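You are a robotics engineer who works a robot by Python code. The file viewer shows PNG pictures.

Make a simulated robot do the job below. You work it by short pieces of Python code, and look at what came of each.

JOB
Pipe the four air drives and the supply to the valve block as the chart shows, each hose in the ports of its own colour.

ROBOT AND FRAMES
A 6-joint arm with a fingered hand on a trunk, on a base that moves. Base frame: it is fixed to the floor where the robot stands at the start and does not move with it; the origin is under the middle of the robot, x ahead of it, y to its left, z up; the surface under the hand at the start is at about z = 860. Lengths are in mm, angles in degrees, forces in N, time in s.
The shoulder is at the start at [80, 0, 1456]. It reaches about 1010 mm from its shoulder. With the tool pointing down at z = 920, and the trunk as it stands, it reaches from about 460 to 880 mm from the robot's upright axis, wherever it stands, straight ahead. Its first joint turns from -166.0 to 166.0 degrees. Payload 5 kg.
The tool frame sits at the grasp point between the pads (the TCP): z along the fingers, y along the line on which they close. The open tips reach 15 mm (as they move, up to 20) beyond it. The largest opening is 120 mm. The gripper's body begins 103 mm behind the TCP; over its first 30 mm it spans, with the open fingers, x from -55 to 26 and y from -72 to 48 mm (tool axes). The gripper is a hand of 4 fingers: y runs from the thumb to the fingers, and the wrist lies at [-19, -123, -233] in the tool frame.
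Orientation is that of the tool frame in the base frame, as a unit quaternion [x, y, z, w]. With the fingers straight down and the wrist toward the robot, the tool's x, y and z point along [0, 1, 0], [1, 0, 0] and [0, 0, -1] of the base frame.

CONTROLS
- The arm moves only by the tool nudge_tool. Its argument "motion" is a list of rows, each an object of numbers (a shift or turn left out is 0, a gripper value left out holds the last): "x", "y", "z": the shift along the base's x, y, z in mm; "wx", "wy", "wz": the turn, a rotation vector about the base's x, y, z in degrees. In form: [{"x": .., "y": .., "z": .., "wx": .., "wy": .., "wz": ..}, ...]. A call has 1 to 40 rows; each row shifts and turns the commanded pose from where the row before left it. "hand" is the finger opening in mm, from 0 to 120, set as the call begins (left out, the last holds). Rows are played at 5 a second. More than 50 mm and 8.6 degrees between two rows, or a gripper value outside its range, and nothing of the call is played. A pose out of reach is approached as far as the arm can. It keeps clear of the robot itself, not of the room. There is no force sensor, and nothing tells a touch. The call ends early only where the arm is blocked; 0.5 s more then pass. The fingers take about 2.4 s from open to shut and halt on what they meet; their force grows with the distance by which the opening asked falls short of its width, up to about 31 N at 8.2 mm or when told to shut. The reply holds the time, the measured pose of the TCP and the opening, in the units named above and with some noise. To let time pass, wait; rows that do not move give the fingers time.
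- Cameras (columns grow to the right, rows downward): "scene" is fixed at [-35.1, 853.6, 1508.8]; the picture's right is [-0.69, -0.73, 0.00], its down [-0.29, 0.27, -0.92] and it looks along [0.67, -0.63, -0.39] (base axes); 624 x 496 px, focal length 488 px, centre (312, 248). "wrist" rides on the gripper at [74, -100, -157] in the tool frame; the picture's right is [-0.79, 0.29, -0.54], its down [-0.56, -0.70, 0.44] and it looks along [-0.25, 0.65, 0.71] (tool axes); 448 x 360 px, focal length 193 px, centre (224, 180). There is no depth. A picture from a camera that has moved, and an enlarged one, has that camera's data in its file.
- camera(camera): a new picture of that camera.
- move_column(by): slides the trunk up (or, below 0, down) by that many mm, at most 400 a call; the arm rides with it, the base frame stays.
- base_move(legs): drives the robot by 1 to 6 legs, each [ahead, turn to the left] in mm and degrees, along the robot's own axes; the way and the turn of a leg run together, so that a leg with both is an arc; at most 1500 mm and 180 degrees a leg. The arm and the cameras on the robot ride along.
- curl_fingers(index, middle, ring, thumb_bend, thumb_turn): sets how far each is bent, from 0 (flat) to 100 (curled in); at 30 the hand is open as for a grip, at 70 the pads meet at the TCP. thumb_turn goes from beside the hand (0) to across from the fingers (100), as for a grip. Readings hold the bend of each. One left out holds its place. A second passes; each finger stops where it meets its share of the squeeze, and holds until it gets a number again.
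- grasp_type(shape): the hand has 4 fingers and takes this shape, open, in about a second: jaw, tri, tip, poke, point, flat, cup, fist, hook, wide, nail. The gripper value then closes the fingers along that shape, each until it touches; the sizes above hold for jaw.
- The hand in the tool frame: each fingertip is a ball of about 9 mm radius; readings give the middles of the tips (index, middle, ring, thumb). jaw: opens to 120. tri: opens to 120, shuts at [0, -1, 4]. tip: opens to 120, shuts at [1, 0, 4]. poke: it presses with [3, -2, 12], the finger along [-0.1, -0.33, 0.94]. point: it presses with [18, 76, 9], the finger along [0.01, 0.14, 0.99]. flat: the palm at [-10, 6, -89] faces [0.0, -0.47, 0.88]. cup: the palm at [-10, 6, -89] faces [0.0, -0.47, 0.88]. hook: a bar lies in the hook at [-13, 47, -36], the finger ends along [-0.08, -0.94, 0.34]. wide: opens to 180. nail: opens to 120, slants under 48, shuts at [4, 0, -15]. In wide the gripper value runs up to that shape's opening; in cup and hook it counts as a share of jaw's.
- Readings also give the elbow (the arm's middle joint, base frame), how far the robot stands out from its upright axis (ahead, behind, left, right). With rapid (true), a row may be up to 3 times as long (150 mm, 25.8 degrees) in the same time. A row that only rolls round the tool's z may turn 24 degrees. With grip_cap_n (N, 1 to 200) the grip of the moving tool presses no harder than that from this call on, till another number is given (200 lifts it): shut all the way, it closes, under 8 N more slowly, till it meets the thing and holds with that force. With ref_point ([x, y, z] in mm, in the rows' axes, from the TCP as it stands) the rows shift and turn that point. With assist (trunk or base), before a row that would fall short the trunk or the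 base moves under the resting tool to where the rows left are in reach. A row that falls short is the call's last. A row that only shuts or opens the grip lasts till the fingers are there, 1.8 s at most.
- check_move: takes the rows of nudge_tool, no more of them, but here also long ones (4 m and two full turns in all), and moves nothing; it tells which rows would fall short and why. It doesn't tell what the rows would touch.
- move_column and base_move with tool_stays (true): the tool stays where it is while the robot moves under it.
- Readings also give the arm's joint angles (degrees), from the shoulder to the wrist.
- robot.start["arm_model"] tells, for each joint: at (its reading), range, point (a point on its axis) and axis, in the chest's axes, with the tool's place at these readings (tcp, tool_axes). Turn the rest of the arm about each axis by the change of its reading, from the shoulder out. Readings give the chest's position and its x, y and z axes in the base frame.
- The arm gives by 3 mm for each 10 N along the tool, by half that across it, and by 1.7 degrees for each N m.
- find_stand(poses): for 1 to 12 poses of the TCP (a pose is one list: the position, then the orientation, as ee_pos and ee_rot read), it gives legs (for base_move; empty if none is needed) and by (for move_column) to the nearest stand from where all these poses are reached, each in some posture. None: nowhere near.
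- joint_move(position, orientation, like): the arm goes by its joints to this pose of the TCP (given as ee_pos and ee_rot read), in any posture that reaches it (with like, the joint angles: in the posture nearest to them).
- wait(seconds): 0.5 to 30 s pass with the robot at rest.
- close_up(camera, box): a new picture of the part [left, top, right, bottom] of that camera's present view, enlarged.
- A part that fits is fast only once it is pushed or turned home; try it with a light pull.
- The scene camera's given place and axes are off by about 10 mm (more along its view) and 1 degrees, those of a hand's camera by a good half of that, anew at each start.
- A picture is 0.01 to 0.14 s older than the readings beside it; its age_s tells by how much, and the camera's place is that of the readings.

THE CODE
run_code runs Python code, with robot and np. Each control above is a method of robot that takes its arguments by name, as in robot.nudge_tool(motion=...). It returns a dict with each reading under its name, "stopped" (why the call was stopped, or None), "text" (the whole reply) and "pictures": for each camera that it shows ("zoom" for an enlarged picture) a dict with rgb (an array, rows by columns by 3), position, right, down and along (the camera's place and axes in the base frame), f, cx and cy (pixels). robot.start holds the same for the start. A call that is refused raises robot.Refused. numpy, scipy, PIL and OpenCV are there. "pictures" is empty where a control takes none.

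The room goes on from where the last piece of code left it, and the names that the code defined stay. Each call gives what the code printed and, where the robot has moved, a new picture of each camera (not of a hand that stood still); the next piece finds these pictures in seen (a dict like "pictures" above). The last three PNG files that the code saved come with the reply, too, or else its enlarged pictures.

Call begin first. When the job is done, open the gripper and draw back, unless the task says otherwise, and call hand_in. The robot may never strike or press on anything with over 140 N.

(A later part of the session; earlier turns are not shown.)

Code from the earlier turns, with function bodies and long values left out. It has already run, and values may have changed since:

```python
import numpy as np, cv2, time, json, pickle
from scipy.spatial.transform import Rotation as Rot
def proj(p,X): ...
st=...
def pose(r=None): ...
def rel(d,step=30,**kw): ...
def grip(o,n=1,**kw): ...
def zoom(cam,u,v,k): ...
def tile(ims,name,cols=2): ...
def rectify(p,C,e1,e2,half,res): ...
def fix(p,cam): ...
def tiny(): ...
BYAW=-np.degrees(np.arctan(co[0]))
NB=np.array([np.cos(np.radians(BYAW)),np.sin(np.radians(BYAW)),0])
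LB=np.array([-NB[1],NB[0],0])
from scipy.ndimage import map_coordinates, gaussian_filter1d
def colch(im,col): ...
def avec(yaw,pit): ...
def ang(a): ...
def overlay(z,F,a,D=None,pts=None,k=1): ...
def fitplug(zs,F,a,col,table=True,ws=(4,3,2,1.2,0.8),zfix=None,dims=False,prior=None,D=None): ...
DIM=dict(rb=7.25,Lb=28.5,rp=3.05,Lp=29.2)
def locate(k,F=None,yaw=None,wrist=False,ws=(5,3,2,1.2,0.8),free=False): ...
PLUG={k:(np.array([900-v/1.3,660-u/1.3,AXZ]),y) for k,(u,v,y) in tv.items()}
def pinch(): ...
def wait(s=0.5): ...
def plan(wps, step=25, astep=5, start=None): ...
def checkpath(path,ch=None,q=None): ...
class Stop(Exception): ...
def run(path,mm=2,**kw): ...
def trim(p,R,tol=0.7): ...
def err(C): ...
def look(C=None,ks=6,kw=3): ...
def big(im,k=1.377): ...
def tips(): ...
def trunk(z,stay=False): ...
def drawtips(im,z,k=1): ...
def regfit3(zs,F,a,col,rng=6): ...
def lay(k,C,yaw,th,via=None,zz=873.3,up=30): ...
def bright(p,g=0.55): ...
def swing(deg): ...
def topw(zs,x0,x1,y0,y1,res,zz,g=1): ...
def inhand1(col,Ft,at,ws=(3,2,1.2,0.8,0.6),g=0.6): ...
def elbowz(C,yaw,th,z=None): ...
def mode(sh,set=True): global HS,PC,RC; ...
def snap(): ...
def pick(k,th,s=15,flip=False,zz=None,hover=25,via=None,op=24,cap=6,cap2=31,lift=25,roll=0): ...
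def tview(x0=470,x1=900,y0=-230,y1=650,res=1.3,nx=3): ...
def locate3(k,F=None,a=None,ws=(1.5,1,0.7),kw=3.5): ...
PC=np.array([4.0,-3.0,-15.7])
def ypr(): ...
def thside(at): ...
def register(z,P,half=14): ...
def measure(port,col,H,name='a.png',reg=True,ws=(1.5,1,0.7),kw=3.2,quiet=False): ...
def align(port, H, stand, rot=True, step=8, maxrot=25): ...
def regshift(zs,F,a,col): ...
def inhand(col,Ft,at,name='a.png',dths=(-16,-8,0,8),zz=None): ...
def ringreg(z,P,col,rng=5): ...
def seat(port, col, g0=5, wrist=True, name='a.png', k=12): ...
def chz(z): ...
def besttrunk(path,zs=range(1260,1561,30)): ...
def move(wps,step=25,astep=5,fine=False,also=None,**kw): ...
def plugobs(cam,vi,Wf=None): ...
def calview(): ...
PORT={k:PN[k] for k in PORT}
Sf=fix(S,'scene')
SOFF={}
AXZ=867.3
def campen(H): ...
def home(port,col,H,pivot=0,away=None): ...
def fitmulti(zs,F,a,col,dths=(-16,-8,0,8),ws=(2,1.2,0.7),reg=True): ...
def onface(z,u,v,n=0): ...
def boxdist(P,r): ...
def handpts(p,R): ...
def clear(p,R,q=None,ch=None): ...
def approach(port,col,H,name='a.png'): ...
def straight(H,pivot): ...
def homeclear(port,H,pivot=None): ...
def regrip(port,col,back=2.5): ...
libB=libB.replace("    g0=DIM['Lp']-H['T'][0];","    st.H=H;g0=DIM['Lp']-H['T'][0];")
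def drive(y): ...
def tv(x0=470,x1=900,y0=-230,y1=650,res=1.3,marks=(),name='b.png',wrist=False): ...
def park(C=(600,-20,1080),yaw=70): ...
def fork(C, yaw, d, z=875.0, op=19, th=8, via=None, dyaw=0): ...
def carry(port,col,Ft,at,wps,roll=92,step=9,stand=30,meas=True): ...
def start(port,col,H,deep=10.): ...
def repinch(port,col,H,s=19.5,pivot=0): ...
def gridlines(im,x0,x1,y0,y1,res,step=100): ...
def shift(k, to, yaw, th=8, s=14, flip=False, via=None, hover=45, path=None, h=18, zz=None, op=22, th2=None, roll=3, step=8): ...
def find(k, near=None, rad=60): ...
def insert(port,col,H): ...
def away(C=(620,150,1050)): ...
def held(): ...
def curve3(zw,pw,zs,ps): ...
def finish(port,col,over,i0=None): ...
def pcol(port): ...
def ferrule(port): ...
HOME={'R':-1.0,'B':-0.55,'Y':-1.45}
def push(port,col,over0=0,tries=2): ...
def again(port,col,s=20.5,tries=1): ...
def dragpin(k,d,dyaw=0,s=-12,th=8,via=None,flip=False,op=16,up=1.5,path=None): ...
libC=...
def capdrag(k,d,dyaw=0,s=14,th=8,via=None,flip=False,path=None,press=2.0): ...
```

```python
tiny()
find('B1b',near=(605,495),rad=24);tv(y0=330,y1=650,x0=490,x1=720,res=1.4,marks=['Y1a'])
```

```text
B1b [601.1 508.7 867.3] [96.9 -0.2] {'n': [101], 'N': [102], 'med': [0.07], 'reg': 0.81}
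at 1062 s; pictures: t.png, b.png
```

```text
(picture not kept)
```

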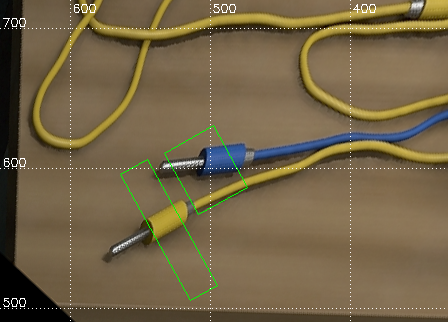

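```python
tiny()
capdrag('Y1a',[-11,14],-4,s=15,via=[([555,440,1000],110,12)])
move([([565,495,950],115,25)]);mode('nail')
F,a,ims=find('Y1a',rad=18);F,a,ims=locate('Y1a',wrist=True,rng=4)
Ft,at=pick('Y1a',25,s=17.5,lift=25)
Ft,at=inhand('Y',Ft,at,dths=(-8,0,8),name=None)
H=carry('GB','Y',Ft,at,[([570,515,945],92,12),([625,440,1040],55,45),([700,370,1110],20,55)],roll=55)
```

```text
drag err [-0.3  0.6  0.9] open 7.6 idx [1.7, 11.5, 4.8] thumb [-0.2, -13.2, 3.0]
Y1a [550.4 549.8 867.4] [118.1  -0.5] {'n': [99], 'N': [99], 'med': [0.09], 'reg': 0.87}
Y1a [551.5 549.9 866.9] [120.1  -0.5] {'n': [39, 67], 'N': [42, 74], 'med': [0.16, 0.18], 'reg': 0.71}
pick err [ 1.7 -1.8  6.3] open 7.5 idx [5.3, 11.4, -15.3] thumb [2.7, -15.3, -17.0]
open 5.5 idx [5.1, 11.0, -14.5] thumb [2.7, -15.8, -15.8]
F [550.8 550.6 886.6] dir [118.1   0.4] th/side [24.6 -0.9] grip s -19.5 off [-3.4  1.2  7.5] [70, 78] [74, 86]
open 5.7 idx [6.2, 11.3, -13.6] thumb [2.7, -15.8, -15.8]
GB tip(n,l,z) [-28.8   4.6  -4.2] dir [-3.5  1.3] th/side [21.  -1.8] s -19.1 off [-2.6 -0.1  6.8] d [ 0.4 -0.7 -0.1] hole True True [47, 75] [47, 81]
at 1102 s; pictures: scene, wrist, t.png, a.png
```

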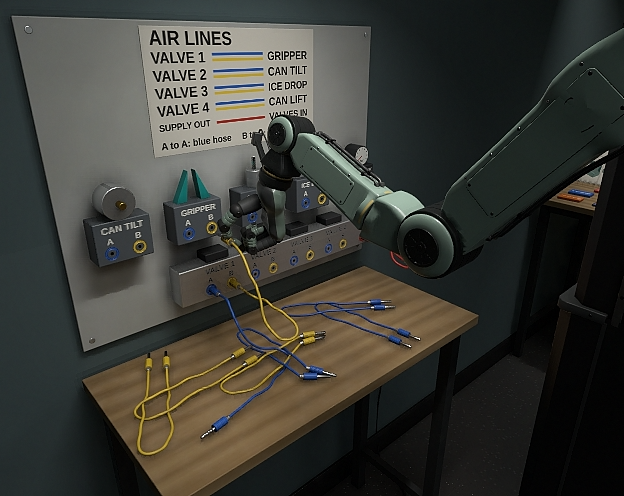

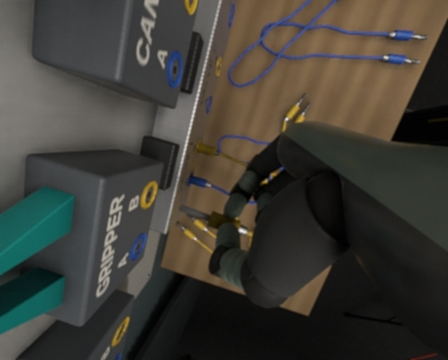

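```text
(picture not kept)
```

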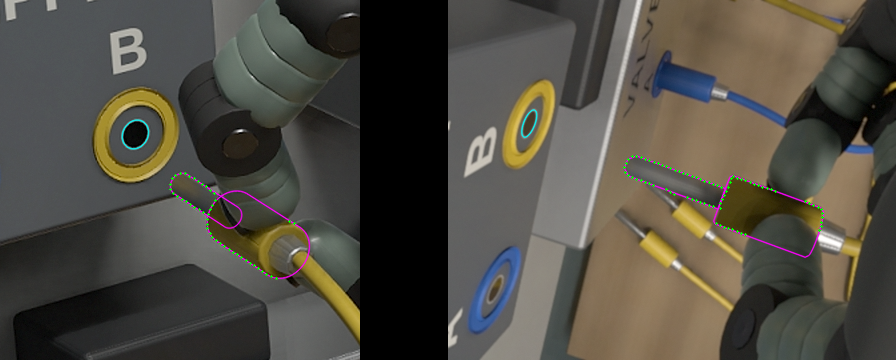

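```python
tiny()
libC+=r'''
def insert(port,col,H,force=False):
    H=approach(port,col,H,name=None);c=homeclear(port,H);s0=(PC-H['F'])@H['a'];off=H['F']+s0*H['a']-PC
    start(port,col,H)
    if c[0]>=6 and c[1]>=1.5 and not force and np.hypot(off[0],off[2])<6.2 and s0<-16: push(port,col,st.over)
    else:
        pv=next((v for v in range(0,25,2) if homeclear(port,H,v)[0]>=8),24);print('repinch, pivot',pv)
        repinch(port,col,H,s=20.5,pivot=pv);push(port,col)
'''
libB=libB.replace("H=measure(port,col,H,dths=(-4,0,4),name=None)","H=measure(port,col,H,dths=(-4,0,4),name=None,quiet=True)").replace("print('camera beyond face at home: %.0f'%campen(H),'clearance (camera, fingers) as is, pivot 0/6/12',[homeclear(port,H,v) for v in (None,0,6,12)])","print('clear',homeclear(port,H))")
open('libB.py','w').write(libB);exec(libB[libB.index('def approach('):libB.index('def home(')])
exec(libC);open('libC.py','w').write(libC)
insert('GB','Y',H,force=True)
```

```text
GB tip(n,l,z) [-1.5 -2.5 -2.2] dir [-2.2 -2.3] th/side [20.7  1.4] s -20.5 off [-2.8  0.4  7.3] d [-0.5 -0.4 -0.2] hole True True [44, 79] [47, 83]
GB tip(n,l,z) [-2.5  0.5  0.4] dir [-2.2 -2.4] th/side [20.8  1.5] s -21.3 off [-2.5  0.9  6.5] d [-0.7  0.9  0.3] hole True True [42, 79] [45, 80]
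clear (32.9, 10.8)
gap 17.8 n38 pn -40.2; gap 14.7 n40 pn -28.7; over 7.2
Traceback (most recent call last):
  File "code113", line 15, in <module>
    insert('GB','Y',H,force=True)
    ~~~~~~^^^^^^^^^^^^^^^^^^^^^^^
Stop: shallow
at 1110 s; pictures: scene, wrist, t.png
```

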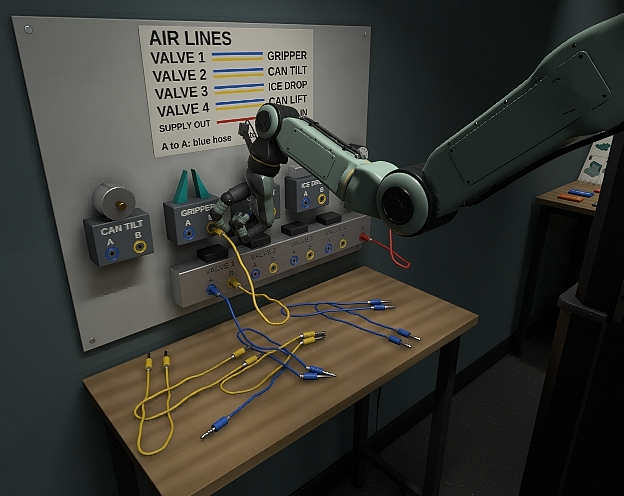

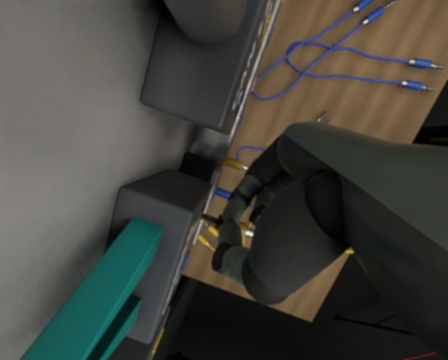

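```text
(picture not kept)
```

```python
tiny()
seat('GB','Y',10);tips()
```

```text
gap 14.7 n39 pn -28.7; open 0.0 idx [5.7, 3.3, -17.4] thumb [2.4, -13.6, -16.8]
at 1110 s; pictures: t.png, a.png
```

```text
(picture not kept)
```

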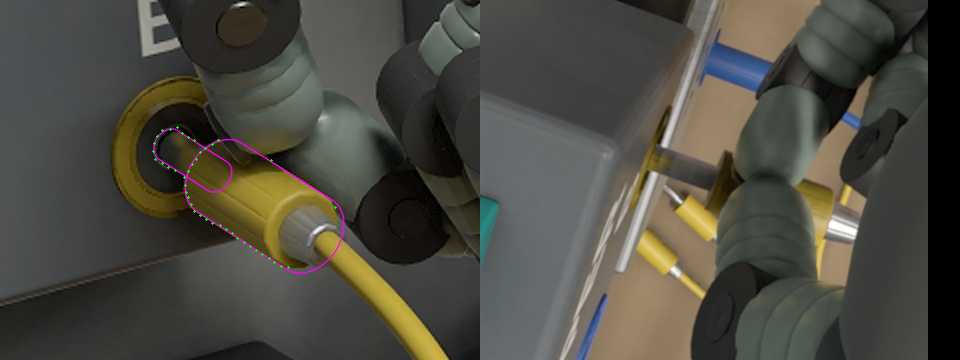

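```python
tiny()
libC+=r'''
def regrasp(port,col,g,s=20.,R2=None):
    P=PORT[port];Wf=fix(robot.camera(camera='wrist')['pictures']['wrist'],'wrist');F=P-NB*g
    zs=fix(zoom('scene',*proj(Sf,F),10),'scene');zs['position']=zs['position']+SOFF.get(port,np.zeros(3))
    zw=fix(zoom('wrist',*proj(Wf,F),3.5),'wrist');D=dict(DIM);D['Lp']=max(g,2.)
    def prior(F,a):
        e=F+a*((P-F)@NB)/(a@NB)-P;return np.repeat([e@LB*0.3,e[2]*0.3,a@LB*2,(a[2]-0.05)*2],5)
    F,a,info,pts=fitplug([zs,zw],F,NB,col,table=False,ws=(2.5,1.5,0.8),prior=prior,D=D);g=(P-F)@NB
    print('in port: gap %.1f dir'%g,np.round(np.array(ang(a))-[BYAW,0],1),info['n'])
    a=NB+np.clip(a-NB,-0.08,0.08);a/=np.linalg.norm(a);G=P-a*(g+s);G0=P-NB*(g+s)
    p,R=pose();R2=R2 or R;dn=R2.apply([0,0,1]);dn-=NB*(dn@NB);dn/=np.linalg.norm(dn);C=G-dn*1.5-R2.apply([0,1.0,0]);C0=pinch()
    n=max(3,int(np.degrees((R2*R.inv()).magnitude())/3));path=[]
    for t in np.linspace(0,1,n+1)[1:]:
        Rs=Rot.from_rotvec((R2*R.inv()).as_rotvec()*t)*R;path.append((C0+(C-C0)*t-Rs.apply(PC),Rs))
    run(path);wait();grip(0,3,grip_cap_n=8);grip(0,2,grip_cap_n=31);rel((G0-G)*0.7);wait();tips()
    if not held(): raise Stop('missed')
    st.g=seat(port,col,g,name=None)
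'''
exec(libC);open('libC.py','w').write(libC)
grip(25,3);wait();g=seat('GB','Y',14,name=None,wrist=False)
regrasp('GB','Y',g);tile(st.ims,'b.png')
push('GB','Y')
```

```text
gap 14.9 n39 pn -27.6; in port: gap 15.4 dir [-0.8  0.9] [30, 58]
open 7.1 idx [4.8, 10.9, -15.0] thumb [3.0, -14.9, -16.7]
gap 26.0 n28 pn -34.8; clearance at home: camera 20 fingers -2
gap 29.6 n28 pn -30.1; over 15.6
gap 30.7 n18 pn -29.4; Traceback (most recent call last):
  File "code115", line 24, in <module>
    push('GB','Y')
    ~~~~^^^^^^^^^^
Stop: not home
at 1121 s; pictures: scene, wrist, t.png, b.png, a.png
```

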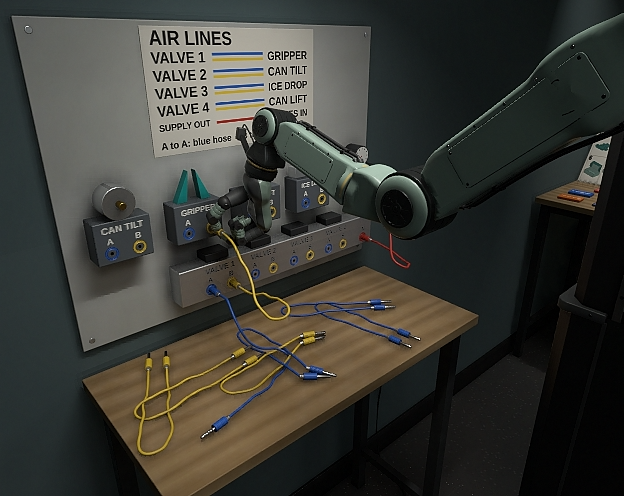

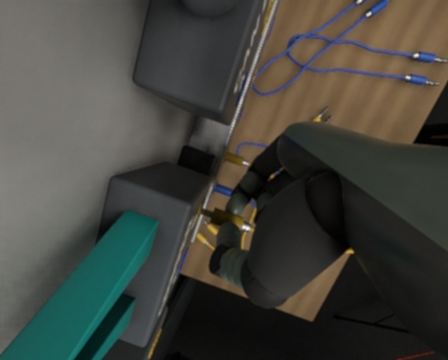

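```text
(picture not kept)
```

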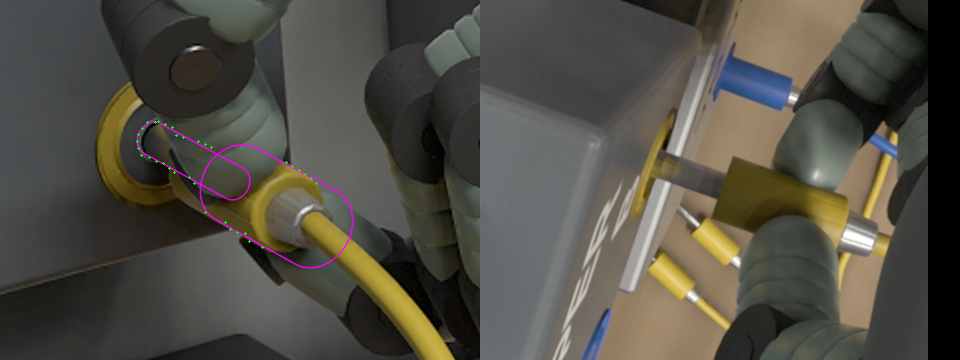

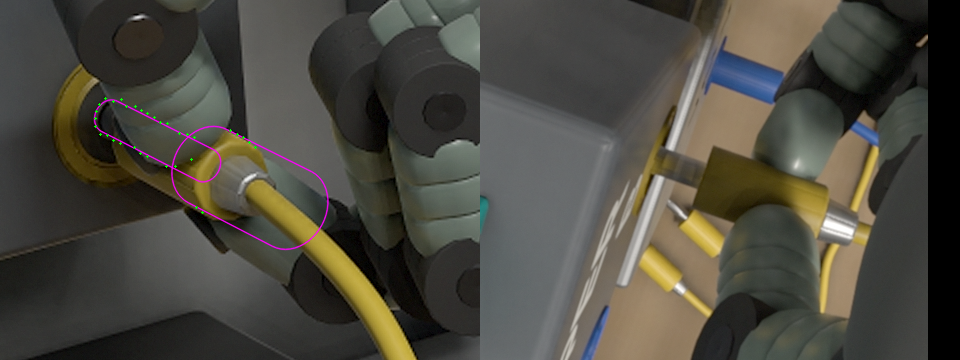

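```python
tiny()
libC+=r'''
if 'seat_barrel' not in globals(): seat_barrel=seat
def seat(port,col,g0=5,wrist=True,name='a.png',k=12):
    P=PORT[port];z=fix(zoom('scene',*proj(Sf,P-NB*(g0+18)),k),'scene');z['position']=z['position']+SOFF.get(port,np.zeros(3))
    v=z['position']-(P-NB*32);v/=np.linalg.norm(v);cot=(-v@NB)/np.sqrt(1-(v@NB)**2);e1=np.cross(NB,v);e1/=np.linalg.norm(e1)
    s=np.arange(5,85,0.05);c=colch(cv2.GaussianBlur(z['rgb'],(0,0),0.8),col);t={'Y':0.62,'B':0.25,'R':0.45}[col];a0=28.25-5.6*cot;b0=35.7-2.5*cot;best=None
    for o0 in (0,-1,1):
        pr=np.mean([map_coordinates(c,(proj(z,P-s[:,None]*NB+e1*(o0+o))-0.5).T[::-1],order=1,cval=0) for o in (-0.5,0,0.5)],0);q=np.clip((pr-t)/0.2,-1,1)
        def mean(a,b): m=(s>=a)&(s<b);return q[m].mean() if m.any() else 0
        for d in np.arange(max(-1.5,g0-11),g0+11,0.25):
            sc=1.5*mean(a0+d-2.2,a0+d)-1.5*mean(a0+d,b0+d-1.2)+0.8*mean(b0+d+0.5,b0+d+3)-0.08*abs(o0)-0.01*abs(d-g0)
            if best is None or sc>best[0]: best=(sc,d,pr)
    sc,d,pr=best;gr=gaussian_filter1d(pr,6,order=1);m=np.abs(s-a0-d)<1.5;d=s[m][np.argmin(gr[m])]-a0;g=d+HOME[col]
    im=overlay(dict(z,rgb=bright(z,0.7)),P-NB*(d-1),NB,dict(DIM,Lp=max(d,2.)));ims=[im[68:428,72:552]]
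    if wrist:
        Wf=fix(robot.camera(camera='wrist')['pictures']['wrist'],'wrist');ims.append(bright(zoom('wrist',*proj(Wf,P-NB*12),4),0.7))
    if name: tile(ims,name)
    st.ims=ims;print('out %.1f q%.1f pn %.1f;'%(d,sc,(pinch()-P)@NB),end=' ')
    if sc<2.3: tile(ims,'a.png');raise Stop('ferrule not seen')
    return g
'''
libC=libC.replace("    print('ferrule',[float(v) for v in ferrule(port)])\n","    seat_barrel(port,col,1,name=None,wrist=False)\n")
exec(libC);open('libC.py','w').write(libC)
for p_ in ('V1A','V1B'): seat(p_,pcol(p_),3,name=None,wrist=False)
st.g=seat('GB','Y',11,name='b.png')
push('GB','Y',over0=2)
```

```text
out -0.0 q3.4 pn -29.4; out 0.4 q3.7 pn -29.4; out 13.2 q3.7 pn -29.4; clearance at home: camera 29 fingers 7
out 8.7 q3.6 pn -25.4; out 1.7 q3.6 pn -17.8; out 1.8 q3.7 pn -17.0; over 12.9
out 1.7 q3.7 pn -16.2; clearance at home: camera 33 fingers 11
out 2.2 q3.6 pn -20.8; out 2.2 q3.7 pn -19.6; over 14.2
out 1.4 q3.7 pn -15.9; clearance at home: camera 31 fingers 9
out 2.0 q3.7 pn -18.4; out 2.1 q3.7 pn -16.2; over 14.0
out 2.0 q3.7 pn -17.2; Traceback (most recent call last):
  File "code116", line 28, in <module>
    push('GB','Y',over0=2)
    ~~~~^^^^^^^^^^^^^^^^^^
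Stop: not home
at 1150 s; pictures: scene, wrist, t.png, b.png, a.png
```

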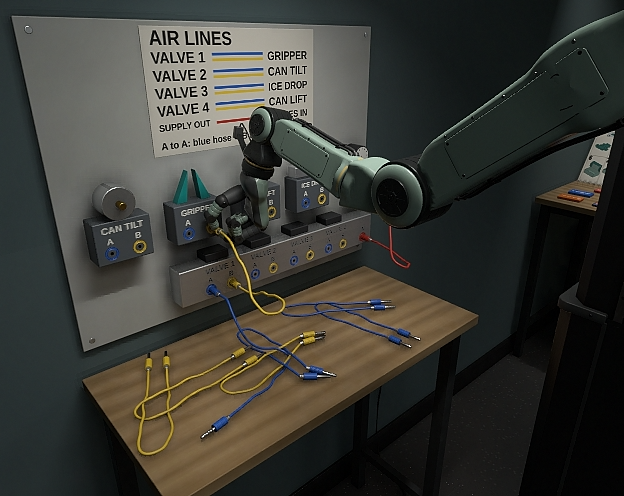

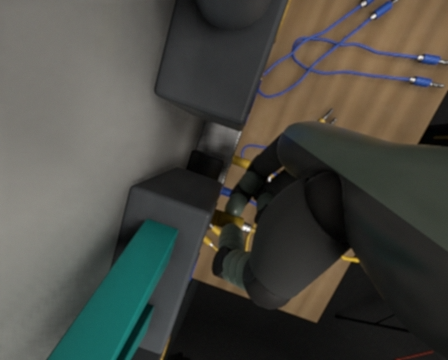

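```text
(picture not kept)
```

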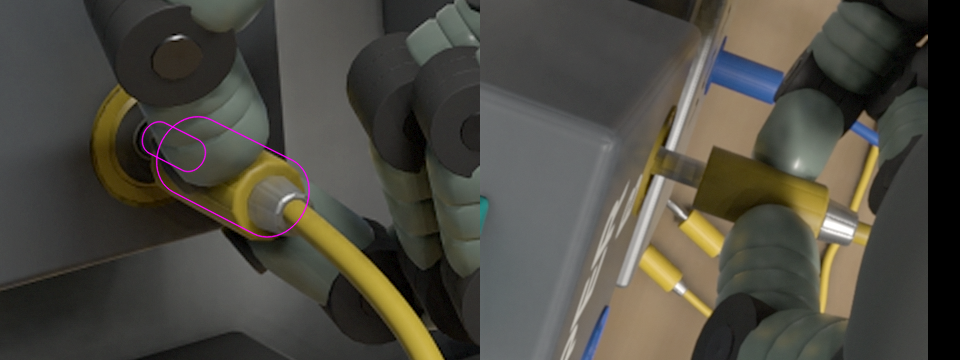

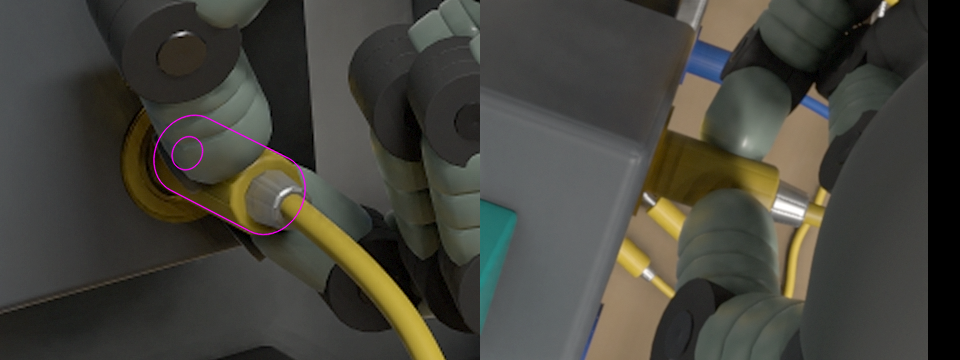

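```python
tiny()
grip(30,3)
R=pose()[1];up=R.apply([0,0,-1]);up-=NB*(up@NB);up/=np.linalg.norm(up)
rel(-NB*6+up*25,step=5);rel(-NB*20+up*15,step=10);wait()
seat('GB','Y',1,name=None,wrist=False);seat_barrel('GB','Y',1);print(ferrule('GB'),SOFF['GB'])
```

```text
out 1.2 q3.7 pn -40.6; gap -0.6 n35 pn -40.6; (np.float64(29.31), np.float64(35.74), np.float64(0.28)) [-0. -0.  0.]
at 1155 s; pictures: scene, wrist, t.png, a.png
```

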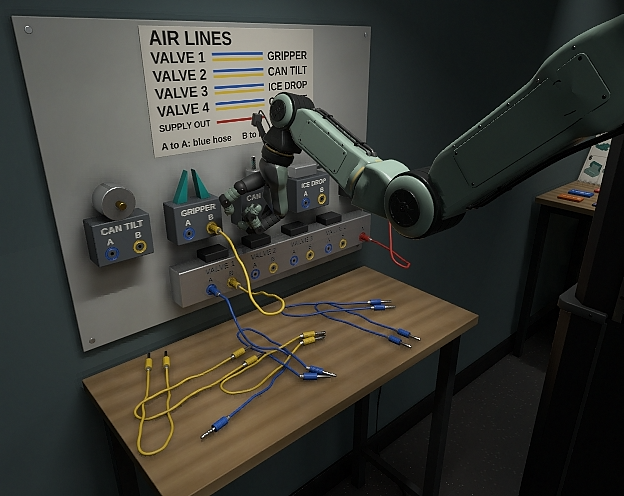

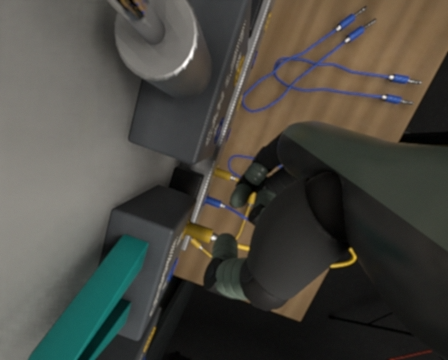

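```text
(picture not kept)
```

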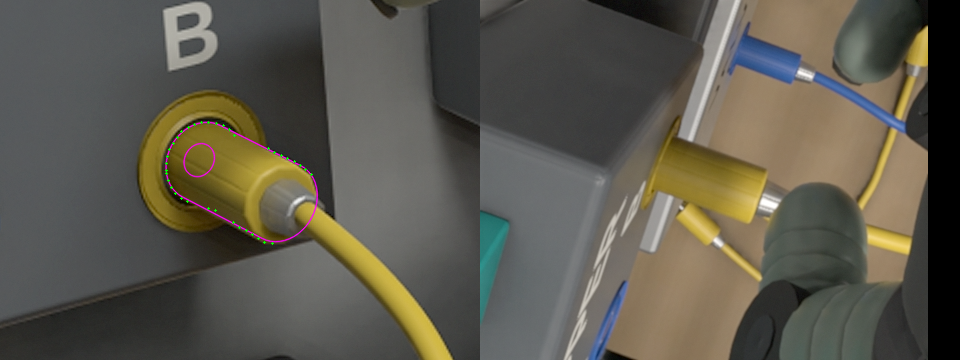

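```python
tiny()
libC+=r'''
def side(port,res=9):
    P=PORT[port];Wf=fix(robot.camera(camera='wrist')['pictures']['wrist'],'wrist');C=P-NB*15
    z=fix(zoom('wrist',*proj(Wf,C),6),'wrist');v=C-z['position'];v/=np.linalg.norm(v);e=np.cross(NB,v);e/=np.linalg.norm(e)
    im=bright(rectify(z,P-NB*16,-NB,e,23,res),0.6)[int(6*res):int(40*res)].copy()
    for s in range(-5,40,5): im[:8 if s else 25,int((s+7)*res)]=255
    cv2.putText(im,port+' %.0f deg'%np.degrees(np.arcsin(v@NB)),(150,28),0,0.5,(255,255,255),1);return im
'''
exec(libC);open('libC.py','w').write(libC)
rel([0,-25,10]);wait()
tile([side(k) for k in ('GB','V1B','V1A')],'a.png',3)
```

```text
at 1156 s; pictures: scene, wrist, t.png, a.png
```

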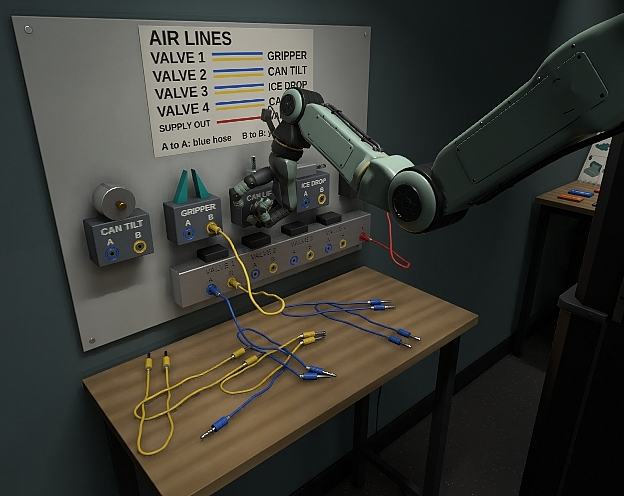

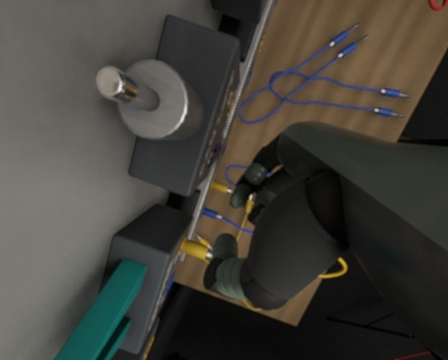

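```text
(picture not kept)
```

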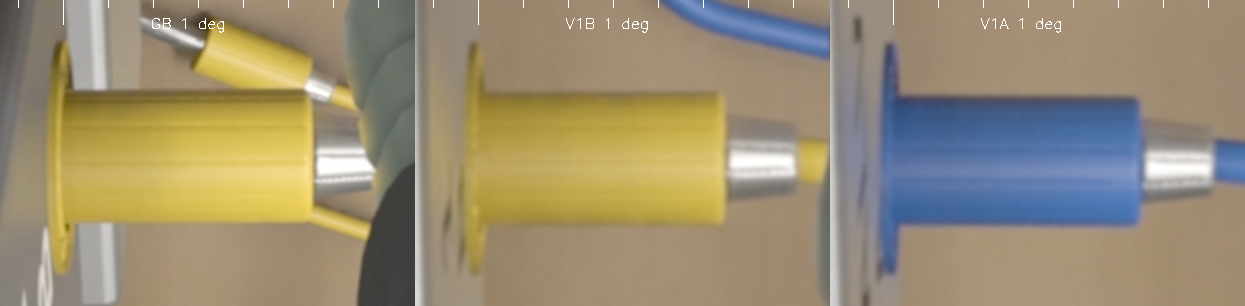

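```python
tiny()
import inspect, os, glob
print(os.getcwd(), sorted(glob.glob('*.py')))
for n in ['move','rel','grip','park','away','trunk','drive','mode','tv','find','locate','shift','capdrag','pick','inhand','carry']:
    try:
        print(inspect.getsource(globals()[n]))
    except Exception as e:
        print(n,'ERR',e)
```

```text
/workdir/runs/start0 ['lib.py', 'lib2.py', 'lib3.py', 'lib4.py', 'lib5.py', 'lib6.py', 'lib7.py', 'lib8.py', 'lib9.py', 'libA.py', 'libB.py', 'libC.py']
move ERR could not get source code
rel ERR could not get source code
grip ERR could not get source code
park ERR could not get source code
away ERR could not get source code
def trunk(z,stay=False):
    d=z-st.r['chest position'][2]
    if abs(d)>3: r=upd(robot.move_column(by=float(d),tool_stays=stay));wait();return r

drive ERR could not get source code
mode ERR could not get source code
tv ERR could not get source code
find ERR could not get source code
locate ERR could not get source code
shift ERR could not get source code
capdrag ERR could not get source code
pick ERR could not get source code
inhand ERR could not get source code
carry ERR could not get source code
at 1156 s; pictures: t.png
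```

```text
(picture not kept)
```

View /workdir/runs/start0/lib9.py

```text
     1	
     2	def regfit3(zs,F,a,col,rng=6):
     3	    Ms=[softmask(z,col) for z in zs]
     4	    for z,M in zip(zs,Ms):
     5	        im=z['rgb'].astype(float);fing=(im[...,1]>im[...,0]*1.03)&(im[...,1]>im[...,2]*1.02)|((im.max(2)-im.min(2)<8)&(im.max(2)<70))
     6	        M[fing&(M<0)]=-0.05
     7	    C=F-a*14.25;x0=np.r_[C,ang(a)]
     8	    def f(x):
     9	        aa=avec(*x[3:]);return -sum(regscore(z,M,x[:3]+aa*14.25,aa) for z,M in zip(zs,Ms))/len(zs)+1e-4*np.sum((x-x0)**2*[1,1,1,1,1])
    10	    x=x0
    11	    for s in (1,0.4): x=minimize(f,x,method='Nelder-Mead',options=dict(initial_simplex=np.vstack([x,x+np.diag([3,3,3,6,6])*s]),xatol=0.1,fatol=1e-4)).x
    12	    aa=avec(*x[3:]);return x[:3]+aa*14.25,aa
    13	def inhand(col,Ft,at,ws=(3,2,1.2,0.8,0.6),name='a.png',zz=None,reg=False,cams=(0,1)):
    14	    p,R=pose();F=p+R.apply(Ft);a=R.apply(at)
    15	    zs=zz or look(F+a*8,6,3.5)
    16	    use=[zs[i] for i in cams]
    17	    if reg: F,a=regfit3(use,F,a,col)
    18	    F,a,info,pts=fitplug(use,F,a,col,table=False,ws=ws)
    19	    pts={i:q for i,q in zip(cams,pts)}
    20	    Ft=R.inv().apply(F-p);at=R.inv().apply(a)
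    21	    g=(PC-Ft)@at
    22	    print('F',F,'dir',np.round(ang(a),1),'| tool F',Ft,'th %.1f side %.1f'%(np.degrees(np.arctan2(at[2],at[0])),np.degrees(np.arcsin(at[1]))),'grip s %.1f off'%g,Ft+g*at-PC,info)
    23	    ims=[crop(overlay(zs[0],F,a,None,pts.get(0)),zs[0],F+a*8,180),overlay(zs[1],F,a,None,pts.get(1))]
    24	    if name: tile(ims,name)
    25	    st.zs=zs;st.ims=ims
    26	    return Ft,at
    27	
    28	def lay(k,C,yaw,th,via=None,zz=873.3,up=30):
    29	    C=np.array([C[0],C[1],zz]);e=ypr()
    30	    h=pinch()[2]
    31	    move((via or [])+[(C+[0,0,max(15,h-zz)],yaw,th),(C+[0,0,8],yaw,th)],step=15,astep=5)
    32	    rel([0,0,C[2]-pinch()[2]],step=4);wait()
    33	    grip(24,2);rel([0,0,up],step=10);wait()
    34	    PLUG[k]=(np.array([C[0],C[1],AXZ])+14*avec(yaw,0),yaw)
    35	
    36	def pick(k,th,s=16.5,flip=False,zz=None,hover=25,via=None,op=24,cap=31,lift=25,roll=0):
    37	    F,y=PLUG[k];C=F-s*avec(y,0);C[2]=(F[2]-7.3+11.3) if zz is None else zz;yy=y-180 if flip else y
    38	    if abs(st.r['opening']-op)>3: grip(op)
    39	    move((via or [])+[(C+[0,0,hover],yy,th,roll)]);
    40	    move([(C+[0,0,11],yy,th,roll)],step=8)
    41	    d=C-pinch();rel([d[0],d[1],0]);rel([0,0,d[2]],step=4);wait();e=pinch()-C
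    42	    R=pose()[1];p=pose()[0];at=R.inv().apply(avec(y,0));Ft=R.inv().apply(F-p)
    43	    grip(0,3,grip_cap_n=cap);wait();print('pick err',e,end=' ');tips()
    44	    rel([0,0,lift],step=6);wait();tips()
    45	    g=(PC-Ft)@at;Ft=PC-g*at+R.inv().apply([0,0,-4.5])
    46	    return Ft,at
    47	
    48	def inhand1(col,Ft,at,ws=(3,2,1.2,0.8,0.6),g=0.6):
    49	    p,R=pose();F=p+R.apply(Ft);a=R.apply(at)
    50	    Wf=fix(robot.camera(camera='wrist')['pictures']['wrist'],'wrist');z=fix(zoom('wrist',*proj(Wf,F+a*5),4.5),'wrist')
    51	    Ri=R.inv();sd0=at[1]
    52	    def prior(F,a):
    53	        f=Ri.apply(F-p);t=Ri.apply(a);q=f+((PC-f)@t)*t
    54	        return np.repeat([(q[1]-PC[1])*0.2,(t[1]-sd0)*3],6)
    55	    F,a,info,pts=fitplug([z],F,a,col,table=False,ws=ws,prior=prior)
    56	    Ft=Ri.apply(F-p);at=Ri.apply(a);s=(PC-Ft)@at
    57	    print('t',st.r['t'],'th %.1f side %.1f'%(np.degrees(np.arctan2(at[2],at[0])),np.degrees(np.arcsin(at[1]))),'s %.1f off'%s,Ft+s*at-PC,info['n'],info['N'],'op',st.r['opening'],st.r['fingertips'][0],st.r['fingertips'][3])
    58	    return Ft,at,overlay(dict(z,rgb=bright(z,g)),F,a,None,pts[0])
    59	
    60	def mode(sh,set=True):
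    61	    global PC,RC,HS
    62	    if sh=='nail':
    63	        PC=np.array([4.0,-3.0,-15.7]);l=np.array([1.3,33,1.3])
    64	        HS=np.array([[4,21,-15,9],[3,-21,-16,10],[3,42,-19,11],[2,-50,-19,11],[2,54,-45,12],[0,-62,-55,16],[-14,35,-48,12],[-36,35,-50,12],[-36,5,-44,11],[-45,35,-85,16],[12,35,-85,16],[10,-50,-90,22],[-45,-20,-120,20],[-20,-70,-160,45],[74,-100,-157,22],[-19,-123,-233,60]],float)
    65	    else:
    66	        PC=np.array([0.8,-1.8,4.2]);l=np.array([1.8,32.5,1.7])
    67	        HS=np.array([[1,21,4,9],[0,-22,4,10],[0,30,-10,10],[0,-36,-14,11],[0,33,-38,12],[0,-55,-48,16],[-14,35,-45,12],[-36,35,-48,12],[-36,5,-44,11],[-45,35,-85,16],[12,35,-85,16],[10,-50,-90,22],[-45,-20,-120,20],[-20,-70,-160,45],[74,-100,-157,22],[-19,-123,-233,60]],float)
    68	    l/=np.linalg.norm(l);w=np.cross(l,[0,1,0]);RC=Rot.from_rotvec(w/np.linalg.norm(w)*np.arcsin(np.linalg.norm(w)))
    69	    if set and st.r['shape']!=sh: upd(robot.grasp_type(shape=sh));grip(24,2)
    70	
    71	def pick(k,th,s=15,flip=False,zz=None,hover=25,via=None,op=24,cap=6,cap2=31,lift=25,roll=0):
    72	    F,y=PLUG[k];C=F-s*avec(y,0);C[2]=(F[2]-7.3+9.5) if zz is None else zz;yy=y-180 if flip else y
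    73	    if abs(st.r['opening']-op)>3: grip(op)
    74	    move((via or [])+[(C+[0,0,hover],yy,th,roll)]);
    75	    move([(C+[0,0,12],yy,th,roll)],step=8)
    76	    d=C-pinch();rel([d[0],d[1],0]);rel([0,0,d[2]],step=4);wait();e=pinch()-C
    77	    R=pose()[1];p=pose()[0];at=R.inv().apply(avec(y,0));Ft=R.inv().apply(F-p)
    78	    grip(0,3,grip_cap_n=cap);print('pick err',e,end=' ');tips()
    79	    if cap2: grip(0,3,grip_cap_n=cap2)
    80	    rel([0,0,lift],step=6);wait();tips()
    81	    g=(PC-Ft)@at;Ft=PC-g*at+R.inv().apply([0,0,-4.])
    82	    return Ft,at
    83	
    84	def locate3(k,F=None,a=None,ws=(1.5,1,0.7),kw=3.5):
    85	    F0,y0=PLUG[k];F=np.array(F0 if F is None else F,float);a=avec(y0,0) if a is None else a
    86	    zs=look(F,6,kw)
    87	    F,a=regfit3(zs,F,a,k[0]);F,a,info,pts=fitplug(zs,F,a,k[0],table=False,ws=ws)
    88	    PLUG[k]=(F,ang(a)[0]);print(k,F,np.round(ang(a),1),'centre',F-14.25*a,info)
    89	    return F,a,[crop(overlay(z,F,a,None,p),z,F) for z,p in zip(zs,pts)]
    90	
```

View /workdir/runs/start0/libA.py

```text
     1	
     2	def ypr():
     3	    R=pose()[1]
     4	    e=getattr(st,'e',None)
     5	    if e is not None:
     6	        s=least_squares(lambda x:np.r_[np.degrees((Rp(*x)*R.inv()).as_rotvec()),0.02*(x-e)],e)
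     7	        if np.linalg.norm(s.fun[:3])<8 and abs(s.x[2]-e[2])<15: return s.x
     8	    M=(R*RC.inv()).as_matrix();y=M[:,1];yaw=np.degrees(np.arctan2(y[0],-y[1]));roll=np.degrees(np.arcsin(-y[2]))
     9	    M2=(Rot.from_euler('z',yaw,degrees=True)*Rot.from_euler('x',roll,degrees=True)).inv().as_matrix()@M
    10	    return np.array([yaw,np.degrees(np.arctan2(M2[0,2],M2[0,0])),roll])
    11	def move(wps,step=25,astep=5,fine=False,**kw):
    12	    path=plan(wps,step,astep);w=wps[-1]
    13	    run(path,**kw);st.e=np.array([w[1],w[2],w[3] if len(w)>3 else 0.],float);wait()
    14	    if fine: trim(*path[-1])
    15	def thside(at): return np.degrees(np.arctan2(at[2],at[0])),np.degrees(np.arcsin(at[1]))
    16	def register(z,P,half=14):
    17	    Q,sc,im=find_port(z,P,half=half+8)
    18	    ok=Q is not None and sc[0]>0.25 and sc[1]>0.08 and 3<sc[2]<4.9 and np.linalg.norm(Q-P)<half
    19	    if not ok: return z,None
    20	    Q=Q.copy();d=Q-z['position'];d/=np.linalg.norm(d);e=P-Q;e-=d*(e@d)
    21	    z=dict(z);z['position']=z['position']+e;return z,e
    22	SOFF={}
    23	def measure(port,col,H,name='a.png',dths=(-16,-8,0,8),kw=3.2,quiet=False):
    24	    if not held(): raise Stop('plug lost')
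    25	    P=PORT[port];p,R=pose();F=p+H['d']+R.apply(H['F']);a=R.apply(H['a'])
    26	    C=(F+P)/2;Wf=fix(robot.camera(camera='wrist')['pictures']['wrist'],'wrist')
    27	    zs=fix(zoom('scene',*proj(Sf,C),8),'scene');zw=fix(zoom('wrist',*proj(Wf,F+a*16-H['d']),kw),'wrist')
    28	    zw['position']=zw['position']+H['d']
    29	    if port not in SOFF:
    30	        _,es=register(zs,P,5)
    31	        if es is not None: SOFF[port]=es
    32	    zs['position']=zs['position']+SOFF.get(port,np.zeros(3))
    33	    ew=None
    34	    if (P-F)@NB>DIM['Lp']+2.5 and (P-zw['position'])@NB>0.22*np.linalg.norm(P-zw['position']):
    35	        zw,ew=register(zw,P,7)
    36	        if ew is not None: H['d']=H['d']+ew;F=F+ew
    37	    if ew is None and (P-F)@NB>12 and (P-zw['position'])@NB>0.05*np.linalg.norm(P-zw['position']):
    38	        zw,ew=ringreg(zw,P,col)
    39	        if ew is not None: H['d']=H['d']+ew;F=F+ew
    40	    F,a,info,pts=fitmulti([zs,zw],F,a,col,dths)
    41	    H['F']=R.inv().apply(F-p-H['d']);H['a']=R.inv().apply(a);H['Fw']=F;H['aw']=a;H['info']=info
    42	    T=F+a*DIM['Lp']-P;s=(PC-H['F'])@H['a'];H['T']=np.array([T@NB,T@LB,T[2]]);H['ew']=ew
    43	    if not quiet: print(port,'tip(n,l,z)',H['T'],'dir',np.round(np.array(ang(a))-[BYAW,0],1),'th/side',np.round(thside(H['a']),1),'s %.1f'%s,'off',H['F']+s*H['a']-PC,'d',H['d'],'hole',port in SOFF,ew is not None,info['n'],info['N'])
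    44	    ims=[]
    45	    for z,q in zip((zs,zw),pts):
    46	        im=overlay(dict(z,rgb=bright(z,0.75)),F,a,None,q)
    47	        uv=proj(z,P+4*(np.cos(PH)[:,None]*LB+np.sin(PH)[:,None]*UP));cv2.polylines(im,[np.round((uv-0.5)*16).astype(np.int32)],True,(0,255,255),1,cv2.LINE_AA,4);ims.append(im)
    48	    ims[0]=crop(ims[0],zs,C,180);st.ims=ims;st.zs=(zs,zw)
    49	    if name: tile(ims,name)
    50	    if min(info['n'])<25 or sum(info['n'])<75: tile(ims,'a.png');raise Stop('poor fit')
    51	    return H
    52	def align(port,H,stand,rot=True,step=8,maxrot=25):
    53	    # put the pin's tip `stand` mm before the face, on the port's axis
    54	    p,R=pose();a=R.apply(H['a']);w=np.cross(a,NB);an=np.arcsin(np.linalg.norm(w))
    55	    if np.degrees(an)>maxrot: raise Stop('big turn %.1f'%np.degrees(an))
    56	    Rd=Rot.from_rotvec(w/np.linalg.norm(w)*an) if rot and an>np.radians(0.7) else Rot.identity()
    57	    Tt=H['F']+H['a']*DIM['Lp'];T0_=p+R.apply(Tt);T1=PORT[port]-NB*stand-H['d']
    58	    n=int(max(1,np.ceil(np.linalg.norm(T1-T0_)/step),np.ceil(np.degrees(Rd.magnitude())/2.5)));path=[]
    59	    for s in np.linspace(0,1,n+1)[1:]:
    60	        Rs=Rot.from_rotvec(Rd.as_rotvec()*s)*R;path.append((T0_+(T1-T0_)*s-Rs.apply(Tt),Rs))
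    61	    run(path);wait()
    62	
    63	def fitmulti(zs,F,a,col,dths=(-16,-8,0,8),ws=(2,1.2,0.7),reg=True):
    64	    R=pose()[1];ax=R.apply([0,1,0]);best=None;C=F-a*16
    65	    for d in dths:
    66	        a1=Rot.from_rotvec(-ax*np.radians(d)).apply(a);F1=C+a1*16
    67	        if reg: F1,a1=regshift(zs,F1,a1,col)
    68	        o=fitplug(zs,F1,a1,col,table=False,ws=ws);sc=sum(o[2]['n'])
    69	        if best is None or sc>best[0]: best=(sc,o)
    70	    return best[1]
    71	def regshift(zs,F,a,col):
    72	    Ms=[]
    73	    for z in zs:
    74	        if 'M' not in z:
    75	            M=softmask(z,col);im=z['rgb'].astype(float);fing=(im[...,1]>im[...,0]*1.03)&(im[...,1]>im[...,2]*1.02)|((im.max(2)-im.min(2)<8)&(im.max(2)<70))
    76	            M[fing&(M<0)]=-0.15;z['M']=M
    77	        Ms.append(z['M'])
    78	    f=lambda x:-sum(regscore(z,M,F+x,a) for z,M in zip(zs,Ms))/len(zs)+5e-4*x@x
    79	    x=minimize(f,np.zeros(3),method='Nelder-Mead',options=dict(initial_simplex=np.vstack([np.zeros(3),np.eye(3)*3]),xatol=0.15,fatol=1e-3)).x
    80	    return F+x,a
    81	def inhand(col,Ft,at,name='a.png',dths=(-16,-8,0,8),zz=None):
    82	    p,R=pose();F=p+R.apply(Ft);a=R.apply(at)
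    83	    zs=zz or look(F+a*8,7,3.5)
    84	    F,a,info,pts=fitmulti(zs,F,a,col,dths)
    85	    Ft=R.inv().apply(F-p);at=R.inv().apply(a);g=(PC-Ft)@at
    86	    print('F',F,'dir',np.round(ang(a),1),'th/side',np.round(thside(at),1),'grip s %.1f off'%g,Ft+g*at-PC,info['n'],info['N'])
    87	    ims=[crop(overlay(zs[0],F,a,None,pts[0]),zs[0],F+a*8,180),overlay(zs[1],F,a,None,pts[1])]
    88	    if name: tile(ims,name)
    89	    st.zs=zs;st.ims=ims
    90	    return Ft,at
    91	
    92	def ringreg(z,P,col,rng=5):
    93	    c=cv2.GaussianBlur(colch(z['rgb'],col),(0,0),1.0);t={'Y':0.62,'B':0.18,'R':0.45}[col];M=np.clip((c-t)/0.15,-1,1)
    94	    v=P-z['position'];v/=np.linalg.norm(v);e1=np.cross(NB,v);e1/=np.linalg.norm(e1);e2=np.cross(v,e1);f2=np.cross(e1,NB)
    95	    def circ(r,ph,h=1.0): return P-NB*h+r*(np.cos(ph)[:,None]*e1+np.sin(ph)[:,None]*f2)
    96	    ph=np.linspace(0,2*np.pi,72,endpoint=False);ph2=ph[np.abs(np.cos(ph))>0.8]
    97	    ins=np.vstack([circ(r,ph) for r in (10,11,12,12.8)]);out=np.vstack([circ(r,ph2) for r in (14.0,14.6,15.3,16)]+[circ(r,ph2[np.abs(np.cos(ph2))>0.95]) for r in (5.5,6.5)])
    98	    def val(X): return map_coordinates(M,(proj(z,X)-0.5).T[::-1],order=1,cval=0).mean()
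    99	    f=lambda x:-(val(ins+x[0]*e1+x[1]*e2)-val(out+x[0]*e1+x[1]*e2))
   100	    g=np.arange(-rng,rng+0.1,1.0);x=min([np.array([i,j]) for i in g for j in g],key=f)
   101	    x=minimize(f,x,method='Nelder-Mead',options=dict(initial_simplex=np.vstack([x,x+np.eye(2)*0.7]),xatol=0.03)).x
   102	    if -f(x)<1.0: return z,None
   103	    e=-x[0]*e1-np.clip(x[1],-1.5,1.5)*e2*0.5
   104	    z=dict(z);z['position']=z['position']+e;return z,e
   105	
   106	def seat(port,col,g0=5,wrist=True,name='a.png',k=12):
   107	    # gap between the barrel's front and the face, from the scene camera
   108	    P=PORT[port];zs=fix(zoom('scene',*proj(Sf,P-NB*(g0+12)),k),'scene');zs['position']=zs['position']+SOFF.get(port,np.zeros(3))
   109	    M=softmask(zs,col);gs=np.arange(-2,g0+16,0.5);g=gs[np.argmax([regscore(zs,M,P-NB*g,NB) for g in gs])]
   110	    D=dict(DIM);D['Lp']=max(g,2.)
   111	    def prior(F,a):
   112	        e=F-P;return np.repeat([e@LB*0.3,e[2]*0.3,a@LB*5,a[2]*5],5)
   113	    F,a,info,pts=fitplug([zs],P-NB*g,NB,col,table=False,ws=(2,1.2,0.7),prior=prior,D=D);e=F-P
   114	    im=overlay(dict(zs,rgb=bright(zs,0.7)),F,a,D,pts[0]);ims=[im[68:428,72:552]]
   115	    if wrist:
   116	        Wf=fix(robot.camera(camera='wrist')['pictures']['wrist'],'wrist');ims.append(bright(zoom('wrist',*proj(Wf,P-NB*12),4),0.7))
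   117	    if name: tile(ims,name)
   118	    st.ims=ims
   119	    print('gap %.1f n%d pn %.1f;'%(-e@NB,info['n'][0],(pinch()-P)@NB),end=' ')
   120	    return -e@NB
   121	
   122	def chz(z): c,Rc=chest();return np.array([c[0],c[1],z]),Rc
   123	def besttrunk(path,zs=range(1260,1561,30)):
   124	    z0=st.r['chest position'][2];out=[];sub=path[::2]+[path[-1]]
   125	    for z in zs:
   126	        q=ikneg(*pose(),chz(z))
   127	        if q is None or margin(q)<2: continue
   128	        d=checkpath(sub,chz(z),q)
   129	        if d['j']<30 and d['cz']>-4: out.append((min(d['m'],22)-abs(z-z0)/60,z,d['m']))
   130	    return max(out) if out else None
   131	def move(wps,step=25,astep=5,fine=False,also=None,**kw):
   132	    path=plan(wps,step,astep);w=wps[-1]
   133	    full=plan(wps+also,step,astep) if also else path
   134	    d=checkpath(full)
   135	    if d['m']<6:
   136	        b=besttrunk(full)
   137	        if b is not None and b[2]>max(d['m'],3):
   138	            print('trunk',b[1],'margin',b[2]);trunk(b[1],True);path=plan(wps,step,astep)
   139	    run(path,**kw);st.e=np.array([w[1],w[2],w[3] if len(w)>3 else 0.],float);wait()
   140	    if fine: trim(*path[-1])
   141	
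   142	def shift(k,to,yaw,th=8,s=14,flip=False,via=None,hover=45,path=None,h=18,zz=None,op=23,th2=None):
   143	    # gentle tip pinch, carry low, set down; yaw is the pin's heading at the end
   144	    mode('tip')
   145	    Ft,at=pick(k,th,s=s,flip=flip,via=via,hover=hover,op=op,cap=8,cap2=None,lift=h,zz=zz)
   146	    if st.r['opening']<2.5: raise Stop('pinch lost')
   147	    z=pinch()[2];o=-180 if flip else 0;th2=th if th2 is None else th2
   148	    wps=[([q[0],q[1],z+(q[3] if len(q)>3 else 0)],q[2]+o,th) for q in (path or [])]+[([to[0],to[1],z],yaw+o,th2)]
   149	    move(wps,step=8,astep=3);tips()
   150	    if st.r['opening']<2.5: raise Stop('pinch lost on the way')
   151	    rel([0,0,872.3-pinch()[2]],step=3);wait()
   152	    grip(23,3);rel([0,0,25],step=8);wait()
   153	    PLUG[k]=(np.array([to[0],to[1],AXZ])+s*avec(yaw,0),yaw)
   154	
```

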